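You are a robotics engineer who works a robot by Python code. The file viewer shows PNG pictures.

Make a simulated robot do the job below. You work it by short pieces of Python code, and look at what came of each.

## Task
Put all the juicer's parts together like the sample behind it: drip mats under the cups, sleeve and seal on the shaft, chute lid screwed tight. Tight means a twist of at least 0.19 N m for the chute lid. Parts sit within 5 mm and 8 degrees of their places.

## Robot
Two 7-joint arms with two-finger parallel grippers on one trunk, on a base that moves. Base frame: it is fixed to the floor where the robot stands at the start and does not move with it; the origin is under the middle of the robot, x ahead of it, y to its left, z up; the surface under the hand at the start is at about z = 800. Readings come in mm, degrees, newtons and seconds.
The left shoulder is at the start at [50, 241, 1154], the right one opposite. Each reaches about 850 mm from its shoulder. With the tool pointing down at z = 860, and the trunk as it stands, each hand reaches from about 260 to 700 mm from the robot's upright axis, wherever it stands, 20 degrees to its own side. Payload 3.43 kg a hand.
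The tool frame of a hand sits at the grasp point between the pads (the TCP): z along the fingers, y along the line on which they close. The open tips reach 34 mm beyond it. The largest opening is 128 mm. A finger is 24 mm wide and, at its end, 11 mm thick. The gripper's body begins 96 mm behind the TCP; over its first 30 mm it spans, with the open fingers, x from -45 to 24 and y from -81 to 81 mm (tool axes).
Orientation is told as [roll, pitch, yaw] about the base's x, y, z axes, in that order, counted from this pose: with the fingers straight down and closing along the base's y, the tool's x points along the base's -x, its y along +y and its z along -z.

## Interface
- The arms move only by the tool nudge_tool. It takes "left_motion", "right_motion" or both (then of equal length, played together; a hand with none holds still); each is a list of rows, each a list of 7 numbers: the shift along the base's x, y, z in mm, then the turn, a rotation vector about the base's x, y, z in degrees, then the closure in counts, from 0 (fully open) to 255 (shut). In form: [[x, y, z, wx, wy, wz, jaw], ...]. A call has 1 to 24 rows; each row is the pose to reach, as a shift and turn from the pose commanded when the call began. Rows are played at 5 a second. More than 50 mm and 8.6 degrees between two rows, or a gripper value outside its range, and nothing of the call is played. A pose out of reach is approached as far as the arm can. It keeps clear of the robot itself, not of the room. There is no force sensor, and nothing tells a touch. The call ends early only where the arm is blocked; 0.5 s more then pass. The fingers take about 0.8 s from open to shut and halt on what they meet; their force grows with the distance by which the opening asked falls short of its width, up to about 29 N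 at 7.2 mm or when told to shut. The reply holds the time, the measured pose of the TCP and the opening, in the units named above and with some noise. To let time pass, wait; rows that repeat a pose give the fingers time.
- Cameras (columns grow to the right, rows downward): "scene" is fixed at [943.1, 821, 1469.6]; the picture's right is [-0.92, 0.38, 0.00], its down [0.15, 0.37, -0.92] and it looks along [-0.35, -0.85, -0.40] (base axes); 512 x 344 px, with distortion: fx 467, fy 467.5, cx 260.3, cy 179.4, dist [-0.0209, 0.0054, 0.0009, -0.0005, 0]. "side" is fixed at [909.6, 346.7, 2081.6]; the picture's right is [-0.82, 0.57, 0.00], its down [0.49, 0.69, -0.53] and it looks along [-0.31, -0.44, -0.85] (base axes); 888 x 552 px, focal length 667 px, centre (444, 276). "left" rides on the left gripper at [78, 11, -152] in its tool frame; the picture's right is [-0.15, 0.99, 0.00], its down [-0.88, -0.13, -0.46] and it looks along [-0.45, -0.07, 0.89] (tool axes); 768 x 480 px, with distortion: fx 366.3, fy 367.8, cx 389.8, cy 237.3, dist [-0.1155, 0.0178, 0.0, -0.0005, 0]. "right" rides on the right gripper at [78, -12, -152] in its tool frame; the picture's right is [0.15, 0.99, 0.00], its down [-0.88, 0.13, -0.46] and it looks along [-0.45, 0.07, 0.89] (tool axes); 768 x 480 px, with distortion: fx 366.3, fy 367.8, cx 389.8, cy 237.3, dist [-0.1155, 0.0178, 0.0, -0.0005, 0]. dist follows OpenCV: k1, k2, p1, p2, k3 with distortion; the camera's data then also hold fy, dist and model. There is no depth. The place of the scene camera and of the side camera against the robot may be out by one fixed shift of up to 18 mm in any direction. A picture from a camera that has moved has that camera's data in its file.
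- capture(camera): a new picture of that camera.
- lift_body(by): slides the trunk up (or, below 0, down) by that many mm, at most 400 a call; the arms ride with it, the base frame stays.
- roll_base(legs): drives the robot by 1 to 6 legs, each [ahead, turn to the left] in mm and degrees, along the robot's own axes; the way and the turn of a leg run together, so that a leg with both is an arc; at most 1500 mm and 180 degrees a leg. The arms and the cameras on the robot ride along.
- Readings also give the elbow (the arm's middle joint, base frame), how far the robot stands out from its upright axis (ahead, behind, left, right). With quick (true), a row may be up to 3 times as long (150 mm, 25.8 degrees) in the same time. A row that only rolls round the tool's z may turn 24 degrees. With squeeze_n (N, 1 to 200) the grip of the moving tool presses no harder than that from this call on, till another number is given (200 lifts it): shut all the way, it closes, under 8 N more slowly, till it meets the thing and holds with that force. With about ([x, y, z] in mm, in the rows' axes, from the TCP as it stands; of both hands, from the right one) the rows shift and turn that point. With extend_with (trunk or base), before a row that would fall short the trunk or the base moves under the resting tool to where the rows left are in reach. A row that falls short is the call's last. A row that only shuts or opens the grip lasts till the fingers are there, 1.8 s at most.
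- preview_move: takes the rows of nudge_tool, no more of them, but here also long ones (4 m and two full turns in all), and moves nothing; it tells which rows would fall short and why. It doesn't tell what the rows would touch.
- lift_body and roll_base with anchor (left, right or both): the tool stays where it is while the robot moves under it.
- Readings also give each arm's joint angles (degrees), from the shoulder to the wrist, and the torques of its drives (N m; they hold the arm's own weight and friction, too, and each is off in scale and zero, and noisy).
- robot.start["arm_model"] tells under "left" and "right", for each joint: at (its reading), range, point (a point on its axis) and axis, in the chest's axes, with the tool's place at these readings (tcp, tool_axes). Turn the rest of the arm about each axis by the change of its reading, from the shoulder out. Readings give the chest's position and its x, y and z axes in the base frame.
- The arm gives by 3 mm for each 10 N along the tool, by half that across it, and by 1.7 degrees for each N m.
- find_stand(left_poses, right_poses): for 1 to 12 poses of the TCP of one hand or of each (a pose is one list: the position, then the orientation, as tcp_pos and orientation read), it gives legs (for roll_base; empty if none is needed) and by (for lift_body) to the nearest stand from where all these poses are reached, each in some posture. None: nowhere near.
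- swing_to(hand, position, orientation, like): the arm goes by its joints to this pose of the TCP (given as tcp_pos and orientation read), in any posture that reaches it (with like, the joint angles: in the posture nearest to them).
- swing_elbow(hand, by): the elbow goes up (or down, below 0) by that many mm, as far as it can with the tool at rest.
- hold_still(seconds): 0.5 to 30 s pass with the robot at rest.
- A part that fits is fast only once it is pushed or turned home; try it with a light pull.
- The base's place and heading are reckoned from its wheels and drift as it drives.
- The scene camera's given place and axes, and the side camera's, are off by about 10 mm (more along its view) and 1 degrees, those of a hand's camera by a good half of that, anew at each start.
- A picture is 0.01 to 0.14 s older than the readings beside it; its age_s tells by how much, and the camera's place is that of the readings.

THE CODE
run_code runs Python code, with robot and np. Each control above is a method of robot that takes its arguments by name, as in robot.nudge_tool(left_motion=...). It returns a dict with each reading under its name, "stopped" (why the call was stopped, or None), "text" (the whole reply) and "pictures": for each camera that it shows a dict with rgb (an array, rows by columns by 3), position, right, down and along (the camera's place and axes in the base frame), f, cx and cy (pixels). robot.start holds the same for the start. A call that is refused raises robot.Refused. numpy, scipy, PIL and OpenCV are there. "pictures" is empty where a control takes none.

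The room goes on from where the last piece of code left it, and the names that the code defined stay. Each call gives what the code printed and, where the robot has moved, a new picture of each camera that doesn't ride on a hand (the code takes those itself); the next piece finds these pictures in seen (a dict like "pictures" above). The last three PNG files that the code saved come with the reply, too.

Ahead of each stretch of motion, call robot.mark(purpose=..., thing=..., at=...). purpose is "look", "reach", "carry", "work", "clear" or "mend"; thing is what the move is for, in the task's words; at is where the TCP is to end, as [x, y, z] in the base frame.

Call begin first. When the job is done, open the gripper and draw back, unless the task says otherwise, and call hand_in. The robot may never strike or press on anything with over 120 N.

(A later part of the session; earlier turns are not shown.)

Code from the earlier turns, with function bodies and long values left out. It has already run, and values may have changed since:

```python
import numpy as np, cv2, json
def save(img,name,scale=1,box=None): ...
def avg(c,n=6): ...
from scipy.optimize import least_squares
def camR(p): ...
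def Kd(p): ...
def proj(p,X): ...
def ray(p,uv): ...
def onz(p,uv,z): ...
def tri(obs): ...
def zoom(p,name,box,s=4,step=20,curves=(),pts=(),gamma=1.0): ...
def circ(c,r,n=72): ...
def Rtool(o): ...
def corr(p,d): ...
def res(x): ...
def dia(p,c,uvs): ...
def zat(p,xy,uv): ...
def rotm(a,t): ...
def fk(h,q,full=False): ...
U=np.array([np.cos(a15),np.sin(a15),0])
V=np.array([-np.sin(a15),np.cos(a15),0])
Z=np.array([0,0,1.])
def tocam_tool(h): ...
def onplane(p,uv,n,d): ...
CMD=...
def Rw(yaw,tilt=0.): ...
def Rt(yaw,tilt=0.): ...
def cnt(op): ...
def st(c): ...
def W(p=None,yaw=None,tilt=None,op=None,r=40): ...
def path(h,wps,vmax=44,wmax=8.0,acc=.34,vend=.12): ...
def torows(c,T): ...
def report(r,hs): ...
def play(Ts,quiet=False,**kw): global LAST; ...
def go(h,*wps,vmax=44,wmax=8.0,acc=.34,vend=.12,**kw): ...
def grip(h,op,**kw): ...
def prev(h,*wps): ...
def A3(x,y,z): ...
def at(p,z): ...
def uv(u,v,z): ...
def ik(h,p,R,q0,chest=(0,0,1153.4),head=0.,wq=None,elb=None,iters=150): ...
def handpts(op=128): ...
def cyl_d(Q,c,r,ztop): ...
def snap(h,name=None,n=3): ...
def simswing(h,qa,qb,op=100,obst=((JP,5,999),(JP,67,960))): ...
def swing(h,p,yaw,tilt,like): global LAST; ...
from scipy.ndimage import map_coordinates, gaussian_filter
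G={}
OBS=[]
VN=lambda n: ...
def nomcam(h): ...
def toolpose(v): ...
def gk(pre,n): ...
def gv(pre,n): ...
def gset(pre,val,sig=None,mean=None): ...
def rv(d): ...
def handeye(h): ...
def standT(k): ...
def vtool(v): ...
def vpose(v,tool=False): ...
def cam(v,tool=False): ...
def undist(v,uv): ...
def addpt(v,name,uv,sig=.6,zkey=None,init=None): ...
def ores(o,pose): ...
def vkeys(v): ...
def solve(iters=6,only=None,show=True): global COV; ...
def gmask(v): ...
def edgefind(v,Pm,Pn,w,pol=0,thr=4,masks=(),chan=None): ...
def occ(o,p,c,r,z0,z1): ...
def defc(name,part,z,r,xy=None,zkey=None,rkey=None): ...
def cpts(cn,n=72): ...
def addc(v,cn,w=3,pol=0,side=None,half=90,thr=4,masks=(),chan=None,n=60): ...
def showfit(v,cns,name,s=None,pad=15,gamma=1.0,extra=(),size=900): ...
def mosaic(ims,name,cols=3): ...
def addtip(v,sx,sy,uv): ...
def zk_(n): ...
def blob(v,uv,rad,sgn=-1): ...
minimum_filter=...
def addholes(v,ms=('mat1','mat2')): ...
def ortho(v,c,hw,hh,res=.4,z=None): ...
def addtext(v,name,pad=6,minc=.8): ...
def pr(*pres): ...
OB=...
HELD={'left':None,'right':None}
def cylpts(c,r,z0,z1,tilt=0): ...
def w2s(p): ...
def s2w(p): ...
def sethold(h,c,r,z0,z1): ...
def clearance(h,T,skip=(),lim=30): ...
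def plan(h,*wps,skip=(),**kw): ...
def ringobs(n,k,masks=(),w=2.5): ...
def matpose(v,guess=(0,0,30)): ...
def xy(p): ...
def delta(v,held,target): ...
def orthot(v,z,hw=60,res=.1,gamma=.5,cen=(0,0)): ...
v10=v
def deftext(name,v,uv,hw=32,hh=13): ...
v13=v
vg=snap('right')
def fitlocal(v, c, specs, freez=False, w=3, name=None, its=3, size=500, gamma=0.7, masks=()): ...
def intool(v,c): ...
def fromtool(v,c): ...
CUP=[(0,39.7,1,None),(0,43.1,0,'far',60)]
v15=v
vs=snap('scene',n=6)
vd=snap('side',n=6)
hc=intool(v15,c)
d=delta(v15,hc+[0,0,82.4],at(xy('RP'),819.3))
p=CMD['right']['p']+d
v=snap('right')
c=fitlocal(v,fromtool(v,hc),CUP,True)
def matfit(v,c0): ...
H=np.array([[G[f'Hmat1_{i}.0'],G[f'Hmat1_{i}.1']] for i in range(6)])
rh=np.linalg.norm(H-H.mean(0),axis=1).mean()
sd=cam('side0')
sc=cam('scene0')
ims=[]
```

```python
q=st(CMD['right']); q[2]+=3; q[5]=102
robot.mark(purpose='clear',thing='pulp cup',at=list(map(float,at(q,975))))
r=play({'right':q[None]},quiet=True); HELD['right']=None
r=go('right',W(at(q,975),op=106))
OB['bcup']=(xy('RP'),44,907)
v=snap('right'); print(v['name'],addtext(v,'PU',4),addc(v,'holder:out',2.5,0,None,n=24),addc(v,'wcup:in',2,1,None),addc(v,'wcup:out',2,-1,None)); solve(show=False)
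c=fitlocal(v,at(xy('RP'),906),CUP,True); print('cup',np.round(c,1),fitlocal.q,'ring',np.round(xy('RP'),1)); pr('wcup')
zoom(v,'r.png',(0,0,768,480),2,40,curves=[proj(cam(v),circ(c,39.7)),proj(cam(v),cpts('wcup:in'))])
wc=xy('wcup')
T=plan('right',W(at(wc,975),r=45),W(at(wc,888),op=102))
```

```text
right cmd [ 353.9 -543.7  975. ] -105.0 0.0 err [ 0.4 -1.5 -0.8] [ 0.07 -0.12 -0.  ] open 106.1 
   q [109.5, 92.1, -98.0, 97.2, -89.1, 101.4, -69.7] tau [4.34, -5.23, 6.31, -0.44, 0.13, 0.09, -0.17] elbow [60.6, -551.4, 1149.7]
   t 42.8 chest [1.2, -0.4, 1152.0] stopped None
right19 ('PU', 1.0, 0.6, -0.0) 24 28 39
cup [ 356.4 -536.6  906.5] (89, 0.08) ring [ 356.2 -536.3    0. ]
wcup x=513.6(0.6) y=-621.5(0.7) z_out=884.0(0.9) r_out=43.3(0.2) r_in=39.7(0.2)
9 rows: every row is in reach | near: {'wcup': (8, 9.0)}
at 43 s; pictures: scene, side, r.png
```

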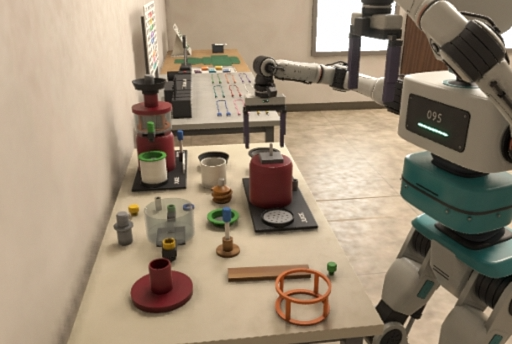

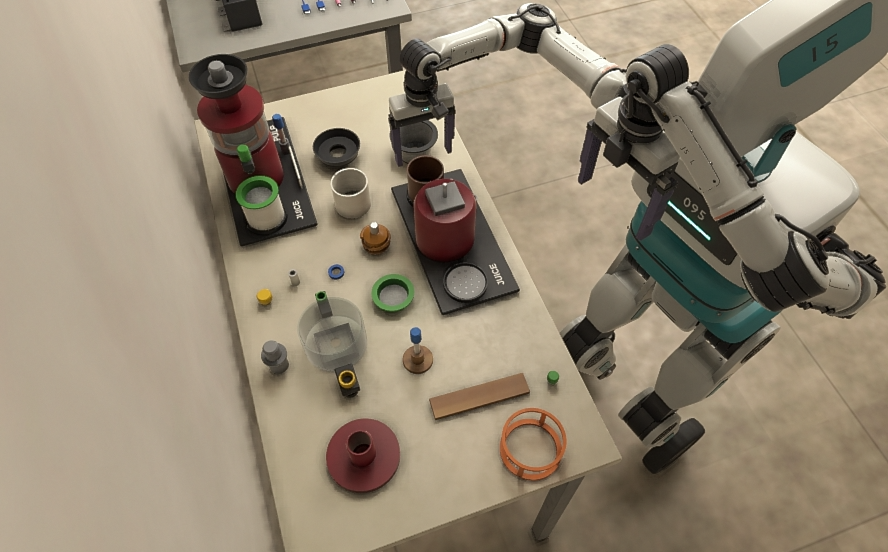

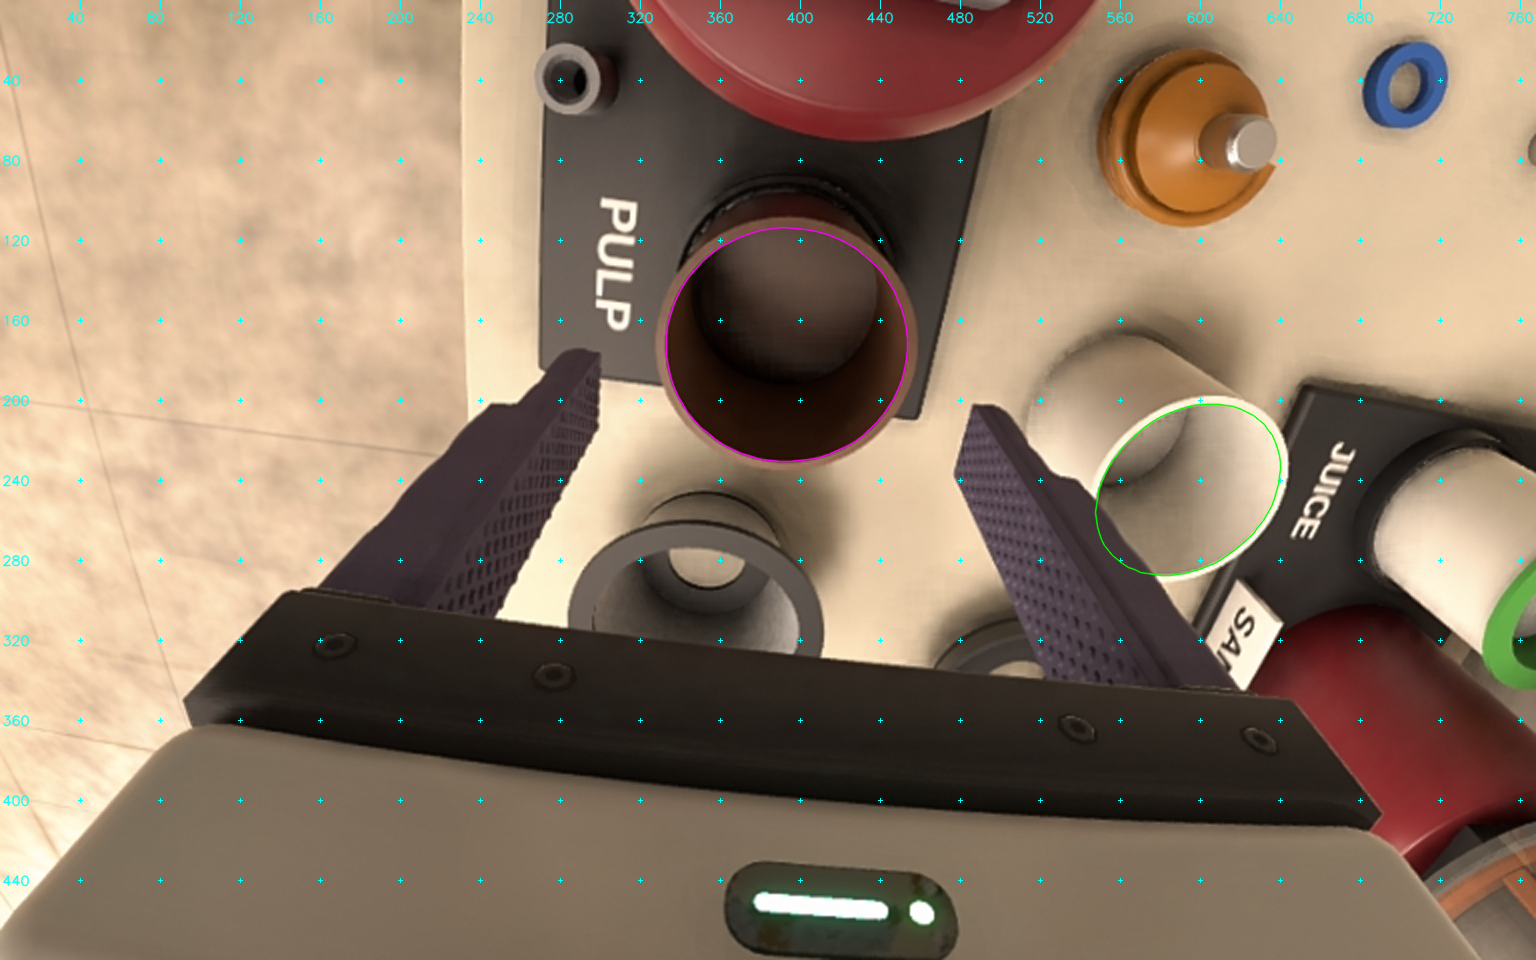

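```python
v19=v
robot.mark(purpose='reach',thing='juice cup',at=list(map(float,at(wc,888))))
r=play({'right':T}); r=grip('right',79)
v=snap('right'); 
WC=[(0,39.7,1,None),(0,43.2,-1,None)]
best=None
for x0 in(-7,0,7):
    c=fitlocal(v,fromtool(v,(x0,0,4)),WC,True,w=5,its=4)
    if best is None or fitlocal.q[0]>best[0]: best=(fitlocal.q[0],c,fitlocal.q)
c=best[1]; hc=intool(v,c); print(np.round(hc,1),best[2],np.round(c,1))
zoom(v,'r.png',(0,0,768,480),2,40,curves=[proj(cam(v),circ(c,39.7))])
del OB['wcup']; sethold('right',c,43,800,884); RJ=xy('RJ')
pj=RJ-Rt(-105)@hc
T=plan('right',W(at(wc,985)-10*U,r=60),W(uv(625,-230,1005),r=70),W(at(pj,985)+8*V+5*U,r=50),W(at(pj,924)))
```

```text
right cmd [ 513.6 -621.5  888. ] -105.0 0.0 err [1.5 0.  0.5] [ 0.24 -0.27  0.2 ] open 102.1 
   q [90.0, 53.9, -100.4, 30.0, -80.7, 84.6, -99.4] tau [11.87, -0.38, 3.34, -0.48, 0.08, 0.0, -0.06] elbow [247.2, -476.9, 1149.8]
   t 44.9 chest [0.9, 0.5, 1150.7] stopped None
right cmd [ 513.6 -621.5  888. ] -105.0 0.0 err [1.5 0.  0.6] [ 0.21 -0.37  0.2 ] open 85.9 
   q [90.0, 54.0, -100.4, 30.1, -80.7, 84.5, -99.4] tau [11.59, -0.71, 3.18, -0.58, 0.06, 0.05, -0.1] elbow [247.2, -476.9, 1149.8]
   t 45.7 chest [0.8, 0.5, 1150.7] stopped None
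[-0.7  0.3  3.2] (92, 0.17) [ 514.4 -622.3  885. ]
15 rows: every row is in reach | near: {'auger': (28, 4.2), 'motor': (14, 10.8)}
at 46 s; pictures: scene, side, r.png
```

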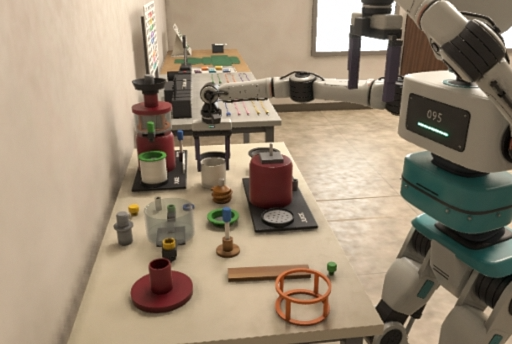

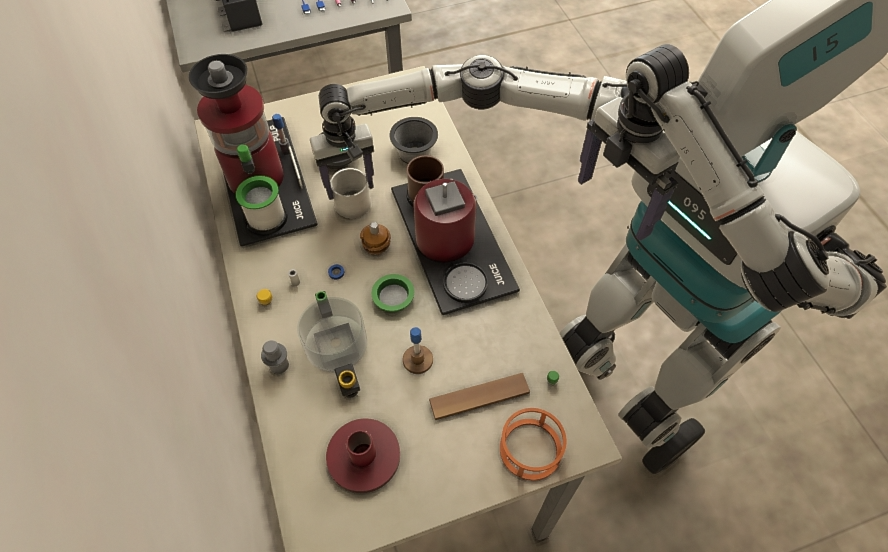

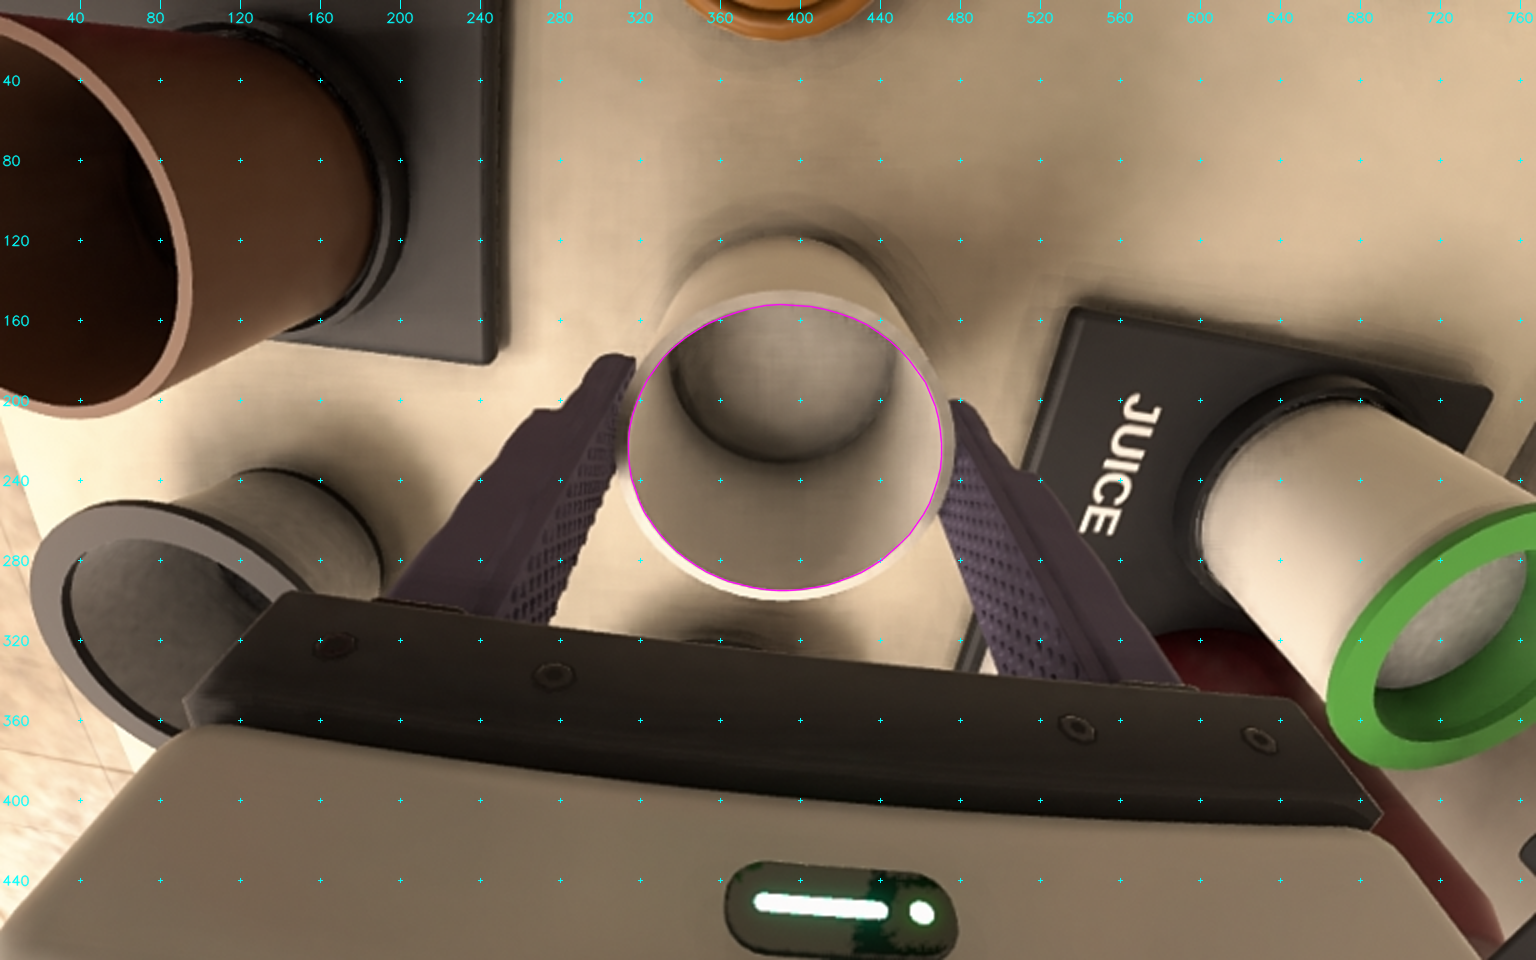

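```python
v20=v
T=plan('right',W(at(wc,990)-10*U,r=55),W(uv(630,-200,1005),r=70),W(at(pj,985)+14*V+5*U,r=50),W(at(pj,924)))
robot.mark(purpose='carry',thing='juice cup',at=list(map(float,at(pj,910))))
r=play({'right':T}); v=snap('right')
deftext('JU',v13,proj(cam(v13),A3(G['TJ.0'],G['TJ.1'],G['text.z'])+14*V)[0],14,12)
for n in('right0','right4','right5','right12',v['name']): print(n,addtext(VN(n),'JU',4))
solve(show=False)
def heldfit(v,h0,spec,xs=(-7,0,7),freez=True,w=5):
    best=None
    for x0 in xs:
        c=fitlocal(v,fromtool(v,np.array(h0)+[x0,0,0]),spec,freez,w=w,its=4); sc_=fitlocal.q[0]/(fitlocal.q[1]+.3)
        if best is None or sc_>best[0]: best=(sc_,c,fitlocal.q,fitlocal.im)
    fitlocal.im=best[3]; print('held',np.round(intool(v,best[1]),1),best[2],'world',np.round(best[1],1)); return best[1],intool(v,best[1])
c,hc=heldfit(v,(0,0,3.3),WC)
d=delta(v,hc+[0,0,85],at(xy('RJ'),821.7)); print(np.round(d,1))
zoom(v,'r.png',(220,20,540,330),4,0,curves=[proj(cam(v),cpts(k)) for k in('RJ:in','RJ:out')]+[proj(cam(v),circ(c,39.7)),proj(cam(v),circ(c-84*Z,43))],gamma=.6)
```

```text
15 rows: every row is in reach | near: {'motor': (24, 15.0)}
right cmd [ 426.5 -274.5  924. ] -105.0 0.0 err [ 0.2 -1.  -0.1] [ 0.1  -0.03  0.  ] open 85.6 
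   q [101.7, 58.9, -103.0, 111.1, -85.3, 85.0, -23.8] tau [9.58, -1.75, 6.56, -0.75, 0.16, 0.09, -0.2] elbow [224.3, -498.3, 1183.3]
   t 49.1 chest [1.0, 0.4, 1151.2] stopped None
right0 ('JU', 0.99, 0.0, -0.0)
right4 ('JU', 0.99, -0.1, -0.1)
right5 ('JU', 0.99, -0.2, 0.0)
right12 ('JU', 0.99, 0.9, 0.0)
right21 ('JU', 0.99, 0.8, 0.7)
held [-0.6  0.1  2.8] (97, 0.13) world [ 426.9 -275.6  921.1]
[ -0.4   0.4 -14.4]
at 49 s; pictures: scene, side, r.png
```

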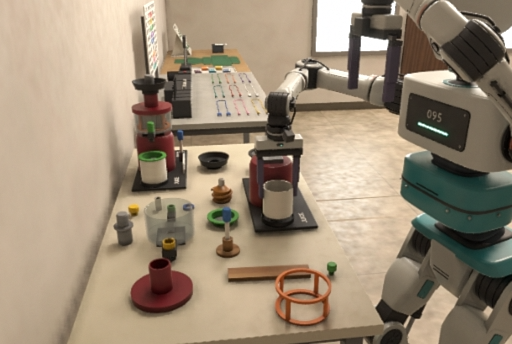

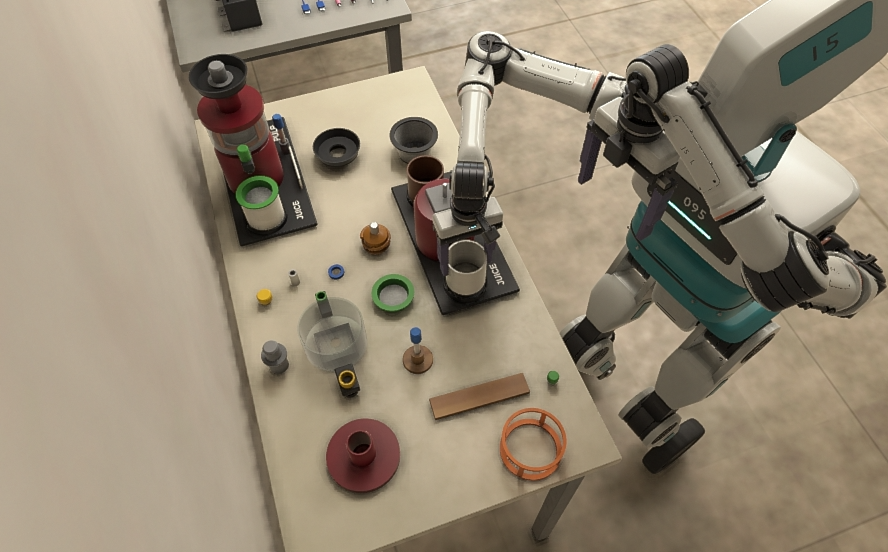

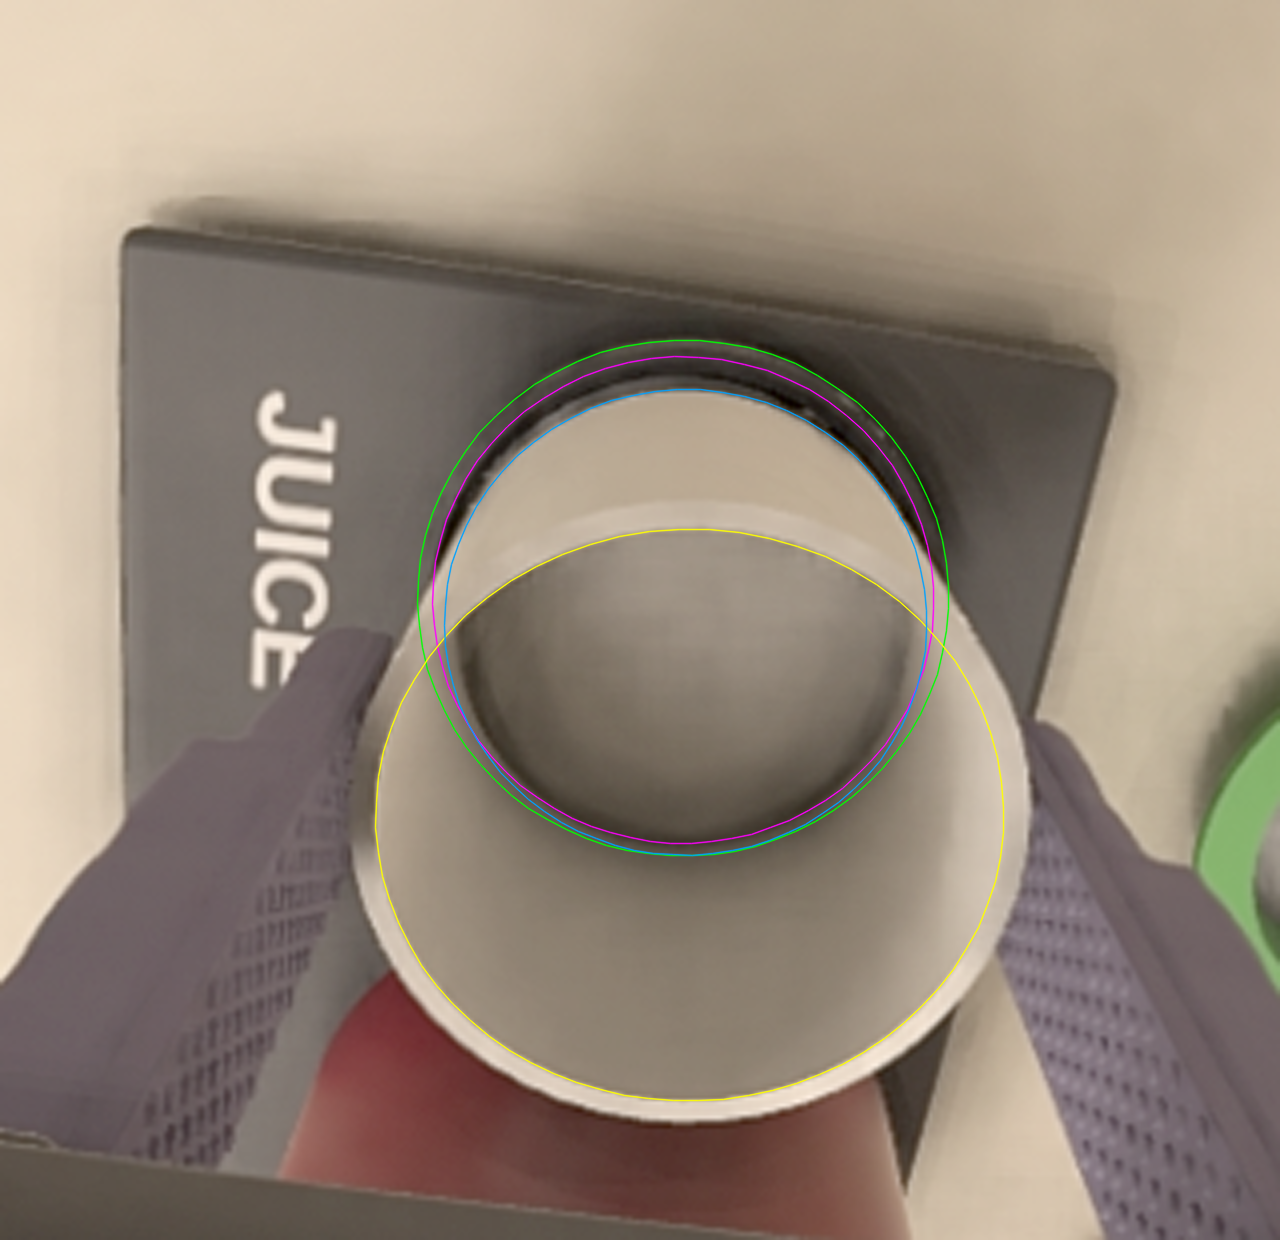

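```python
r=go('right',W(CMD['right']['p']+d-.5*Z),vmax=10)
r=grip('right',102,quiet=True); HELD['right']=None; OB['wcup']=(xy('RJ'),44,907)
sv=at(gv('Psieve',3),0)
robot.mark(purpose='reach',thing='sieve',at=list(map(float,at(sv,842))))
T=plan('right',W(at(CMD['right']['p'],985),op=106,r=35),W(at(sv,975),op=112,r=55),W(at(sv,885)))
r=play({'right':T}); v=snap('right')
defc('out','sieve',820,47,sv); defc('in','sieve',None,35,None,'sieve.z_out')
for it in range(2):
    for n in(v['name'],'side0','left0','right4'): 
        addc(n,'sieve:out',4 if it==0 else 2,-1,None if n==v['name'] else 'far',100,chan=(-1,2,-1)); addc(n,'sieve:in',4 if it==0 else 2,1,None,chan=(-.3,1,-.7))
    addtext(v,'J'); solve(show=it==1)
pr('sieve')
zoom(v,'r.png',(0,0,768,480),2,40,curves=[proj(cam(v),cpts('sieve:in')),proj(cam(v),cpts('sieve:out')),proj(cam(v),circ(at(xy('RJ'),906.5),39.7))])
mosaic([showfit(n,['sieve:in','sieve:out'],None,size=480) for n in(v['name'],'side0','scene0')],'a.png')
```

```text
right cmd [ 426.2 -274.1  909.1] -105.0 0.0 err [ 0.7 -0.6  0.8] [ 0.   0.  -0.1] open 85.6 
   q [100.1, 58.8, -103.6, 111.2, -86.9, 83.5, -23.5] tau [8.88, -1.62, 5.94, -0.09, 0.06, -0.1, -0.08] elbow [222.9, -494.3, 1179.6]
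   t 50.0 chest [0.9, 0.5, 1151.2] stopped None
10 rows: every row is in reach | near: {'wcup': (8, 1.0)}
right cmd [ 572.7 -344.5  885. ] -105.0 0.0 err [0.5 0.8 0.1] [ 0.   0.  -0.1] open 111.8 
   q [92.7, 43.1, -101.1, 65.8, -84.3, 82.3, -52.9] tau [13.35, -0.92, 5.59, -0.55, 0.1, -0.02, -0.18] elbow [288.1, -438.0, 1160.4]
   t 53.5 chest [0.9, 0.5, 1151.0] stopped None
scene [ 2.91  4.98 -7.42 -0.22 -0.35 -0.3 ] side [-1.63  2.29  7.93 -0.28  0.25  0.31] left [-0.81 -4.16  7.64 -0.06 -0.18  0.59] right [ -1.08   4.33 -10.94  -0.3    0.02  -0.27] 
bad: [('side0', 'Ppl_FL', 1.0), ('left0', 'tip', 0.9), ('left0', 'tip', 0.8), ('right4', 'Psq_NR', 1.0), ('right4', 'Pbcup', 1.1), ('right5', 'Ppl_NL', 1.6), ('right5', 'Ppl_FL', 0.8), ('right4', 'tip', 0.8), ('left0', 'bcup:out', 0.9), ('side0', 'bcup:out', 1.4), ('right13', 'bcup:bot', 1.3)]
sieve x=572.4(0.4) y=-344.9(0.4) z_out=821.2(0.9) r_out=47.2(0.2) r_in=34.0(0.2)
at 54 s; pictures: scene, side, r.png, a.png
```

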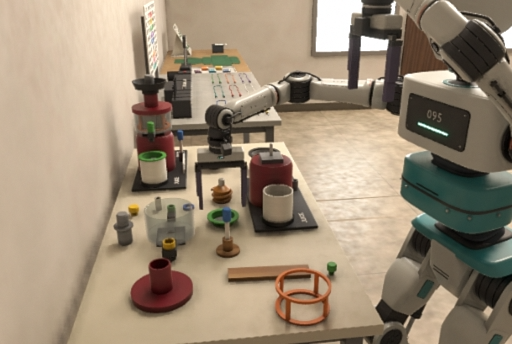

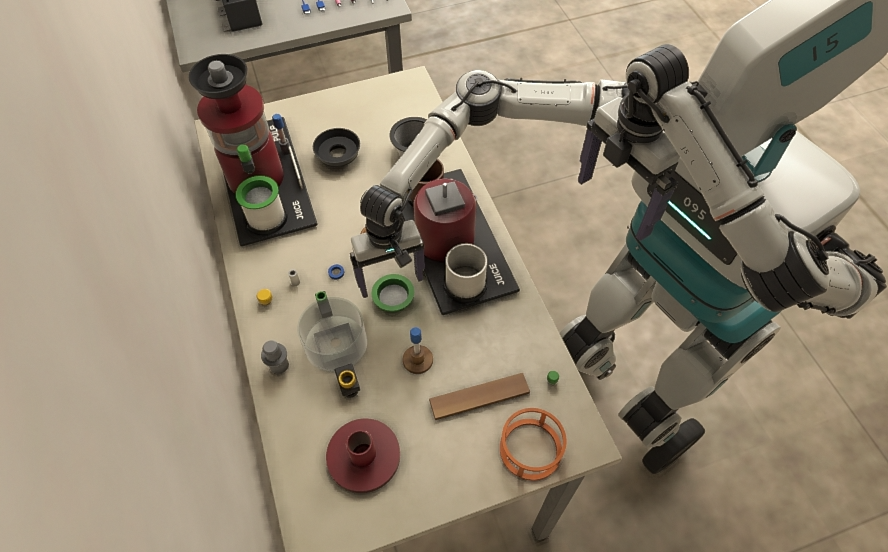

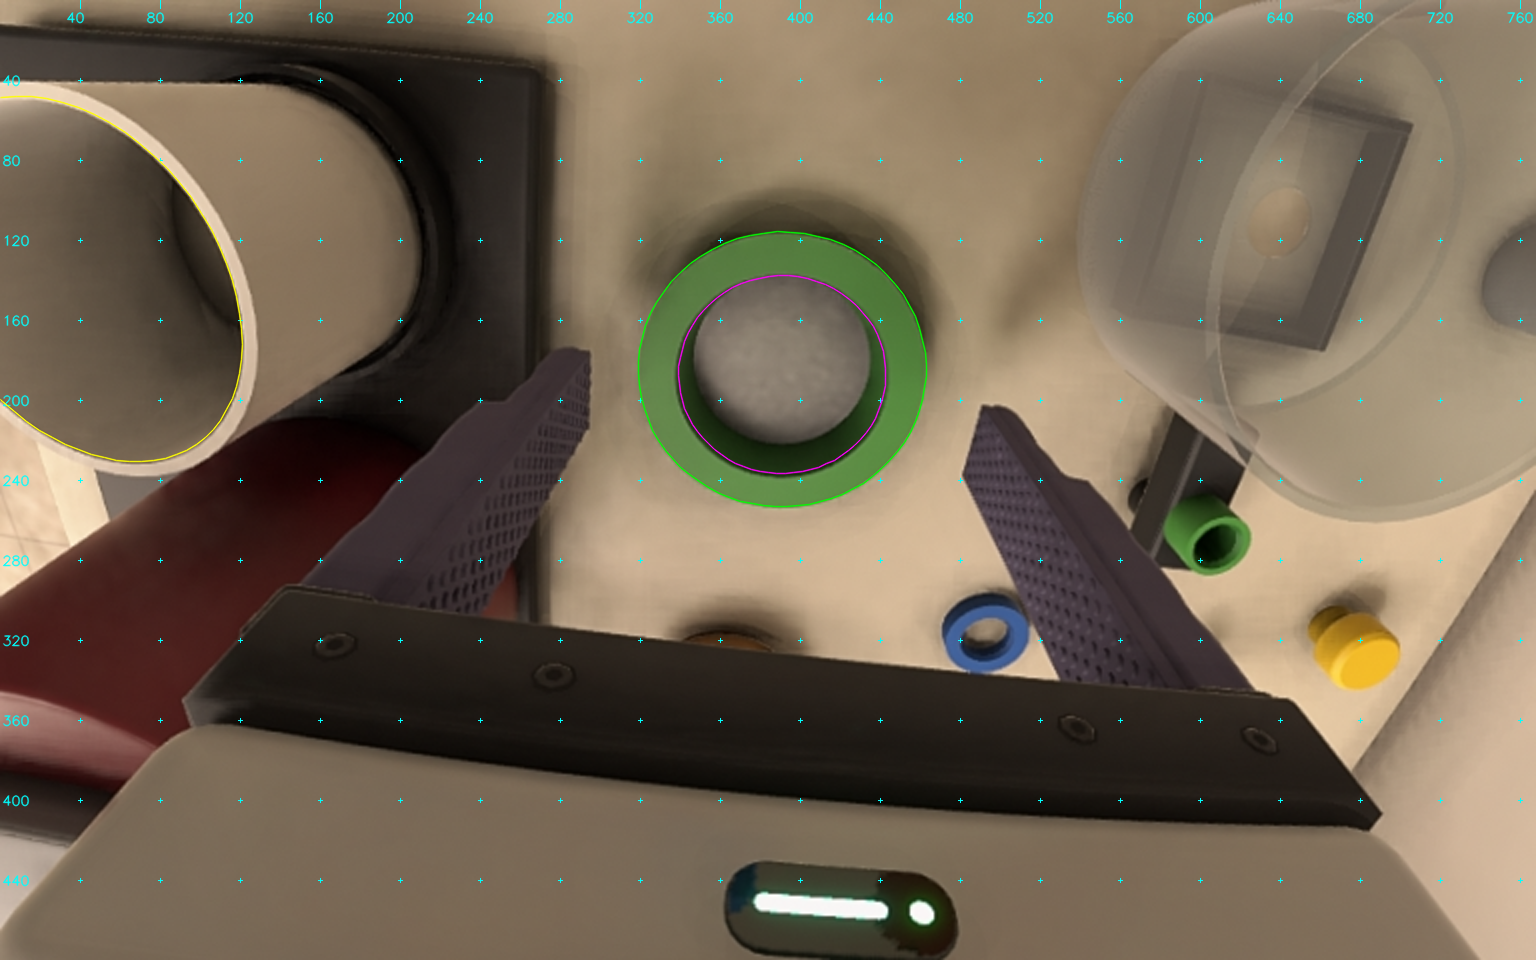

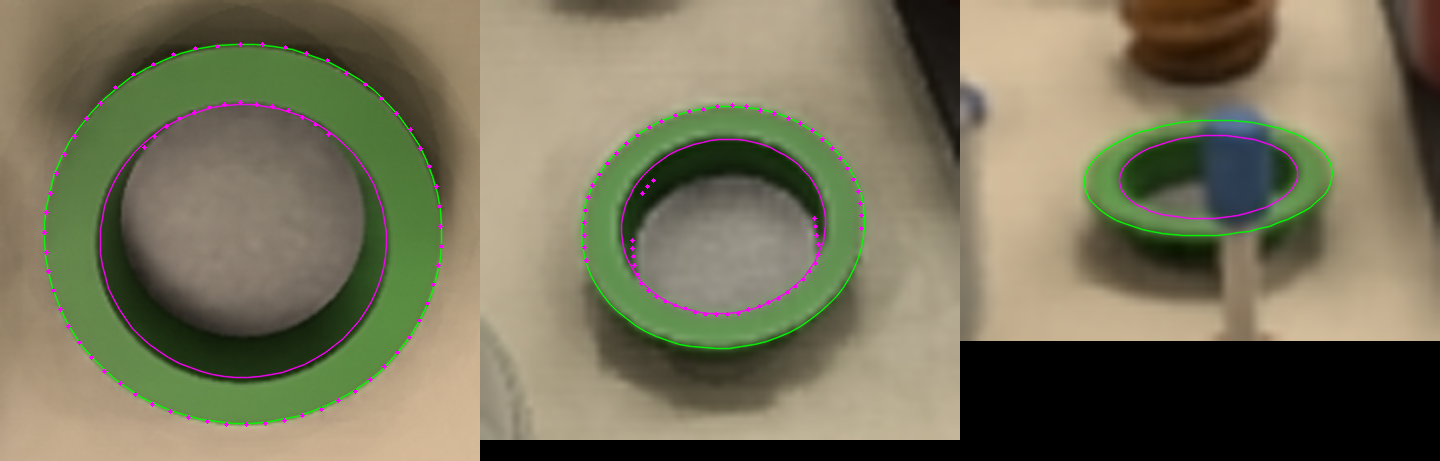

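```python
v22=v
OBS[:]=[o for o in OBS if o['name']!='sieve:in']
for it in range(2): addc(v22,'sieve:in',2.5,1,None); addc('side0','sieve:in',2,1,'far',70); solve(show=False)
pr('sieve')
d=delta(v22,(0,0,0),xy('sieve'))
r=go('right',W(at(CMD['right']['p']+d,845),op=106),quiet=True); r=grip('right',89)
SV=[(0,G['sieve.r_out'],-1,None,80,(-1,2,-1)),(0,G['sieve.r_in'],1,'far')]
v=snap('right'); c,hc=heldfit(v,(0,0,24),SV); ima=fitlocal.im
del OB['sieve']; sethold('right',c,47,800,821); pj=xy('RJ')-Rt(-105)@hc
T=plan('right',W(at(CMD['right']['p'],985),r=60),W(at(pj,985),r=25),W(at(pj,960)))
if 92<r['right_opening']<96:
    robot.mark(purpose='carry',thing='sieve',at=list(map(float,at(pj,933))))
    r=play({'right':T}); v=snap('right'); print(addtext(v,'JU',4)); solve(show=False); c,hc=heldfit(v,hc,SV,xs=(0,))
    cc=fitlocal(v,at(xy('RJ'),906.5),[(0,43.2,-1,'near',60)],False); print('cup',np.round(cc,1),fitlocal.q,np.round(xy('RJ'),1))
    mosaic([ima,zoom(v,None,(220,20,540,330),3,0,curves=[proj(cam(v),circ(cc,39.7)),proj(cam(v),circ(cc,43.2)),proj(cam(v),circ(c,47.2))],gamma=.7)],'a.png')
```

```text
sieve x=572.4(0.4) y=-344.9(0.5) z_out=821.1(1.1) r_out=47.2(0.3) r_in=35.0(0.2)
right cmd [ 572.2 -345.4  845. ] -105.0 0.0 err [-0.7 -0.5  0.6] [ 0.03  0.1  -0.1 ] open 92.8 
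   q [88.5, 42.5, -101.6, 64.4, -85.4, 78.2, -53.4] tau [13.21, -0.92, 5.5, -0.94, 0.1, 0.08, -0.14] elbow [294.2, -436.8, 1140.5]
   t 55.3 chest [0.9, 0.5, 1151.0] stopped None
held [ 1.1  0.2 23.5] (88, 0.21) world [ 572.2 -344.9  821.5]
10 rows: every row is in reach | near: {'motor': (17, 7.2), 'wcup': (8, 10.0)}
right cmd [ 426.2 -276.1  960. ] -105.0 0.0 err [-0.4  1.  -0.3] [ 0.03  0.1  -0.1 ] open 92.8 
   q [105.3, 58.8, -100.3, 110.3, -81.5, 89.8, -24.2] tau [8.87, -2.78, 5.92, -0.23, -0.03, 0.03, -0.08] elbow [221.4, -495.6, 1193.9]
   t 57.8 chest [0.2, 0.1, 1150.4] stopped None
('JU', 0.99, 0.1, 0.2)
held [ 1.2  0.1 22.8] (88, 0.26) world [ 426.9 -274.7  937. ]
Traceback (most recent call last):
  File "code42", line 15, in <module>
    cc=fitlocal(v,at(xy('RJ'),906.5),[(0,43.2,-1,'near',60)],False); print('cup',np.round(cc,1),fitlocal.q,np.round(xy('RJ'),1))
  File "code34", line 20, in fitlocal
    im=zoom(v['rgb'],name,box,min(size/(box[2]-box[0]),size/(box[3]-box[1]),12),0,curves=cs,pts=np.vstack([e[3][:,:2] for e in E]),gamma=gamma)
                                                                                                ~~~~~~~~~^^^^^^^^^^^^^^^^^^^^^^^^^
ValueError: need at least one array to concatenate
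at 58 s; pictures: scene, side
```

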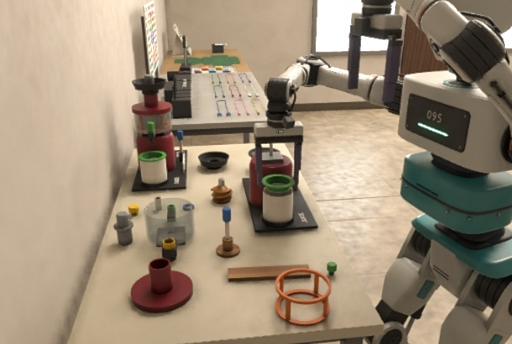

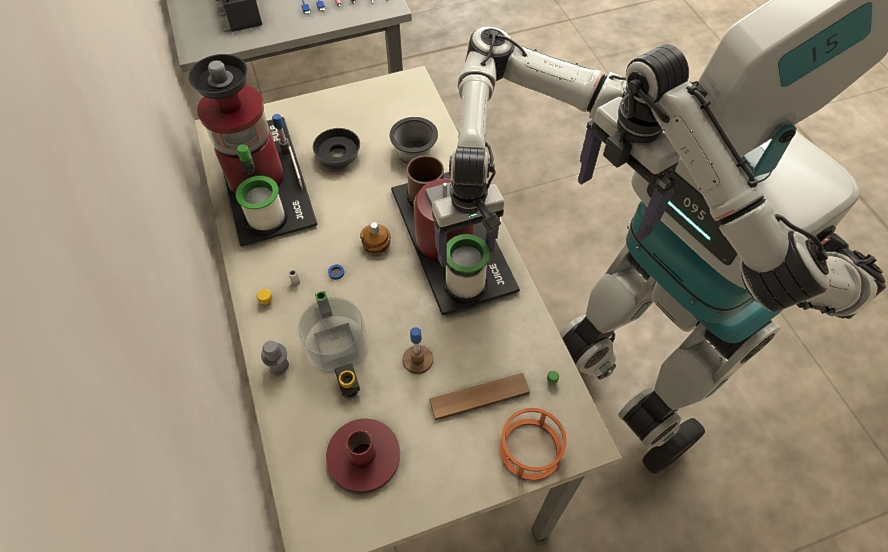

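```python
v24=v
cc=fitlocal(v22,at(xy('RJ'),906.5),WC,True); print('cup from v22',np.round(cc,1),fitlocal.q,np.round(xy('RJ'),1))
zoom(v,'a.png',(220,20,540,330),4,0,curves=[proj(cam(v),circ(cc,39.7)),proj(cam(v),circ(cc,43.2)),proj(cam(v),circ(c,47.2)),proj(cam(v),cpts('RJ:out'))],gamma=.8)
vs=snap('scene',n=6); zoom(vs,'b.png',(250,160,310,235),14,0,curves=[proj(cam(vs),circ(cc,43.2)),proj(cam(vs),circ(c,47.2))])
```

```text
cup from v22 [ 426.6 -275.3  906.3] (83, 0.16) [ 426.6 -275.1    0. ]
at 58 s; pictures: a.png, b.png
```

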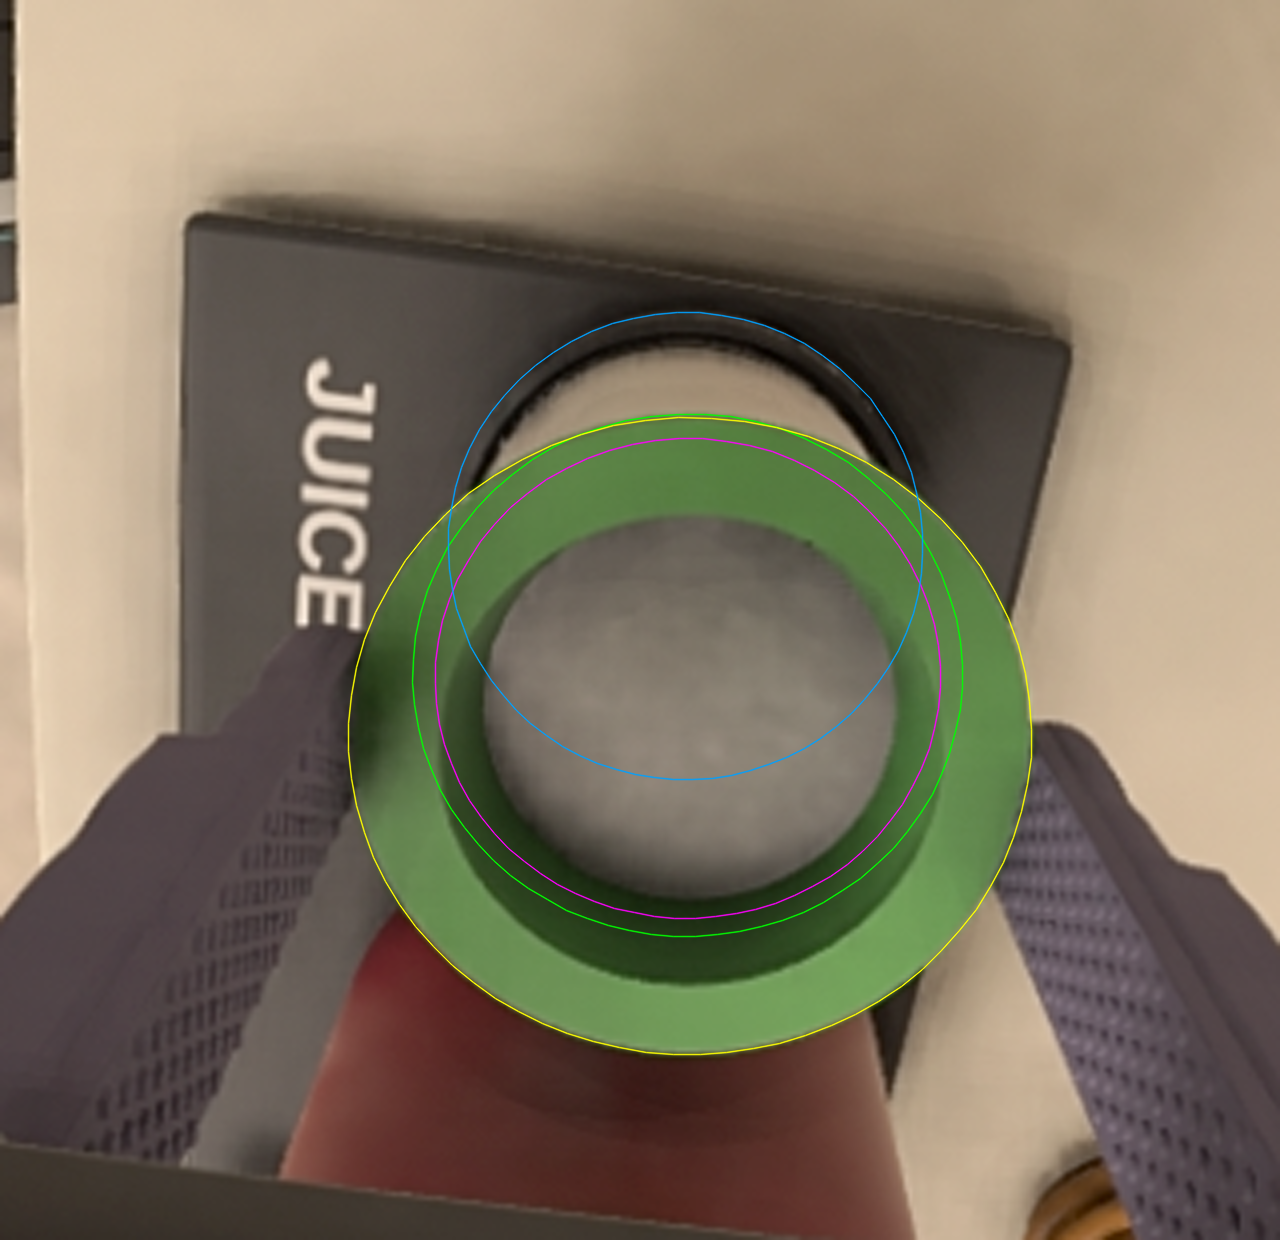

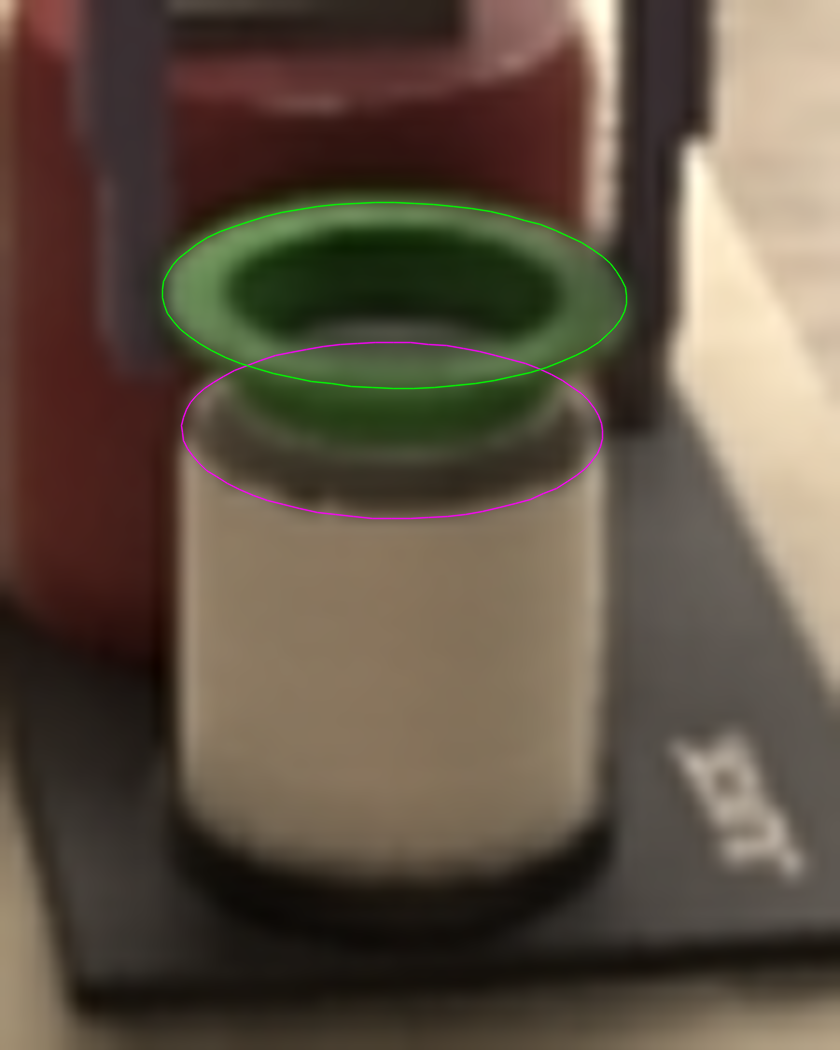

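```python
d=delta(v24,hc,at(cc,909.6)); print(np.round(d,1))
r=go('right',W(CMD['right']['p']+d-.7*Z),vmax=12)
v=snap('right'); c,_=heldfit(v,hc,SV,xs=(0,))
r=grip('right',106,quiet=True); HELD['right']=None; OB['wcup']=(xy('RJ'),48,910)
br=at(gv('Pbrush',3),0)
robot.mark(purpose='reach',thing='brush',at=list(map(float,at(br,934))))
T=plan('right',W(at(CMD['right']['p'],995),r=35),W(at(br,1010),op=50,yaw=-120,r=40),W(at(br,978),op=44))
r=play({'right':T}); v=snap('right')
zoom(v,'r.png',(0,0,768,480),2,40,curves=[proj(cam(v),circ(gv('Pbrush',3),10.5)),proj(cam(v),circ(at(cc,909.6),47.2))])
```

```text
[ -0.3  -0.6 -27.4]
right cmd [ 425.9 -276.6  931.9] -105.0 0.0 err [-0.5  0.3  1.2] [ 0.03  0.1  -0.1 ] open 92.8 
   q [102.2, 59.2, -101.5, 110.9, -84.4, 86.8, -24.1] tau [7.77, -1.74, 5.49, -0.38, -0.04, -0.11, -0.17] elbow [220.4, -496.4, 1185.0]
   t 58.9 chest [0.1, 0.1, 1150.4] stopped None
held [ 1.3  0.1 22.5] (88, 0.3) world [ 426.3 -275.7  910.2]
10 rows: every row is in reach | near: {'wcup': (6, 1.0), 'brush': (23, 10.0)}
right cmd [ 612.5 -186.2  978. ] -120.0 0.0 err [ 0.7 -0.5 -0.5] [-0.02  0.36  0.3 ] open 44.7 
   q [100.3, 18.7, -99.3, 50.0, -78.5, 92.0, -29.6] tau [15.35, -0.72, 4.62, -0.99, -0.04, -0.03, -0.08] elbow [346.7, -320.0, 1201.4]
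   t 62.1 chest [0.6, 1.0, 1150.0] stopped None
at 62 s; pictures: scene, side, r.png
```

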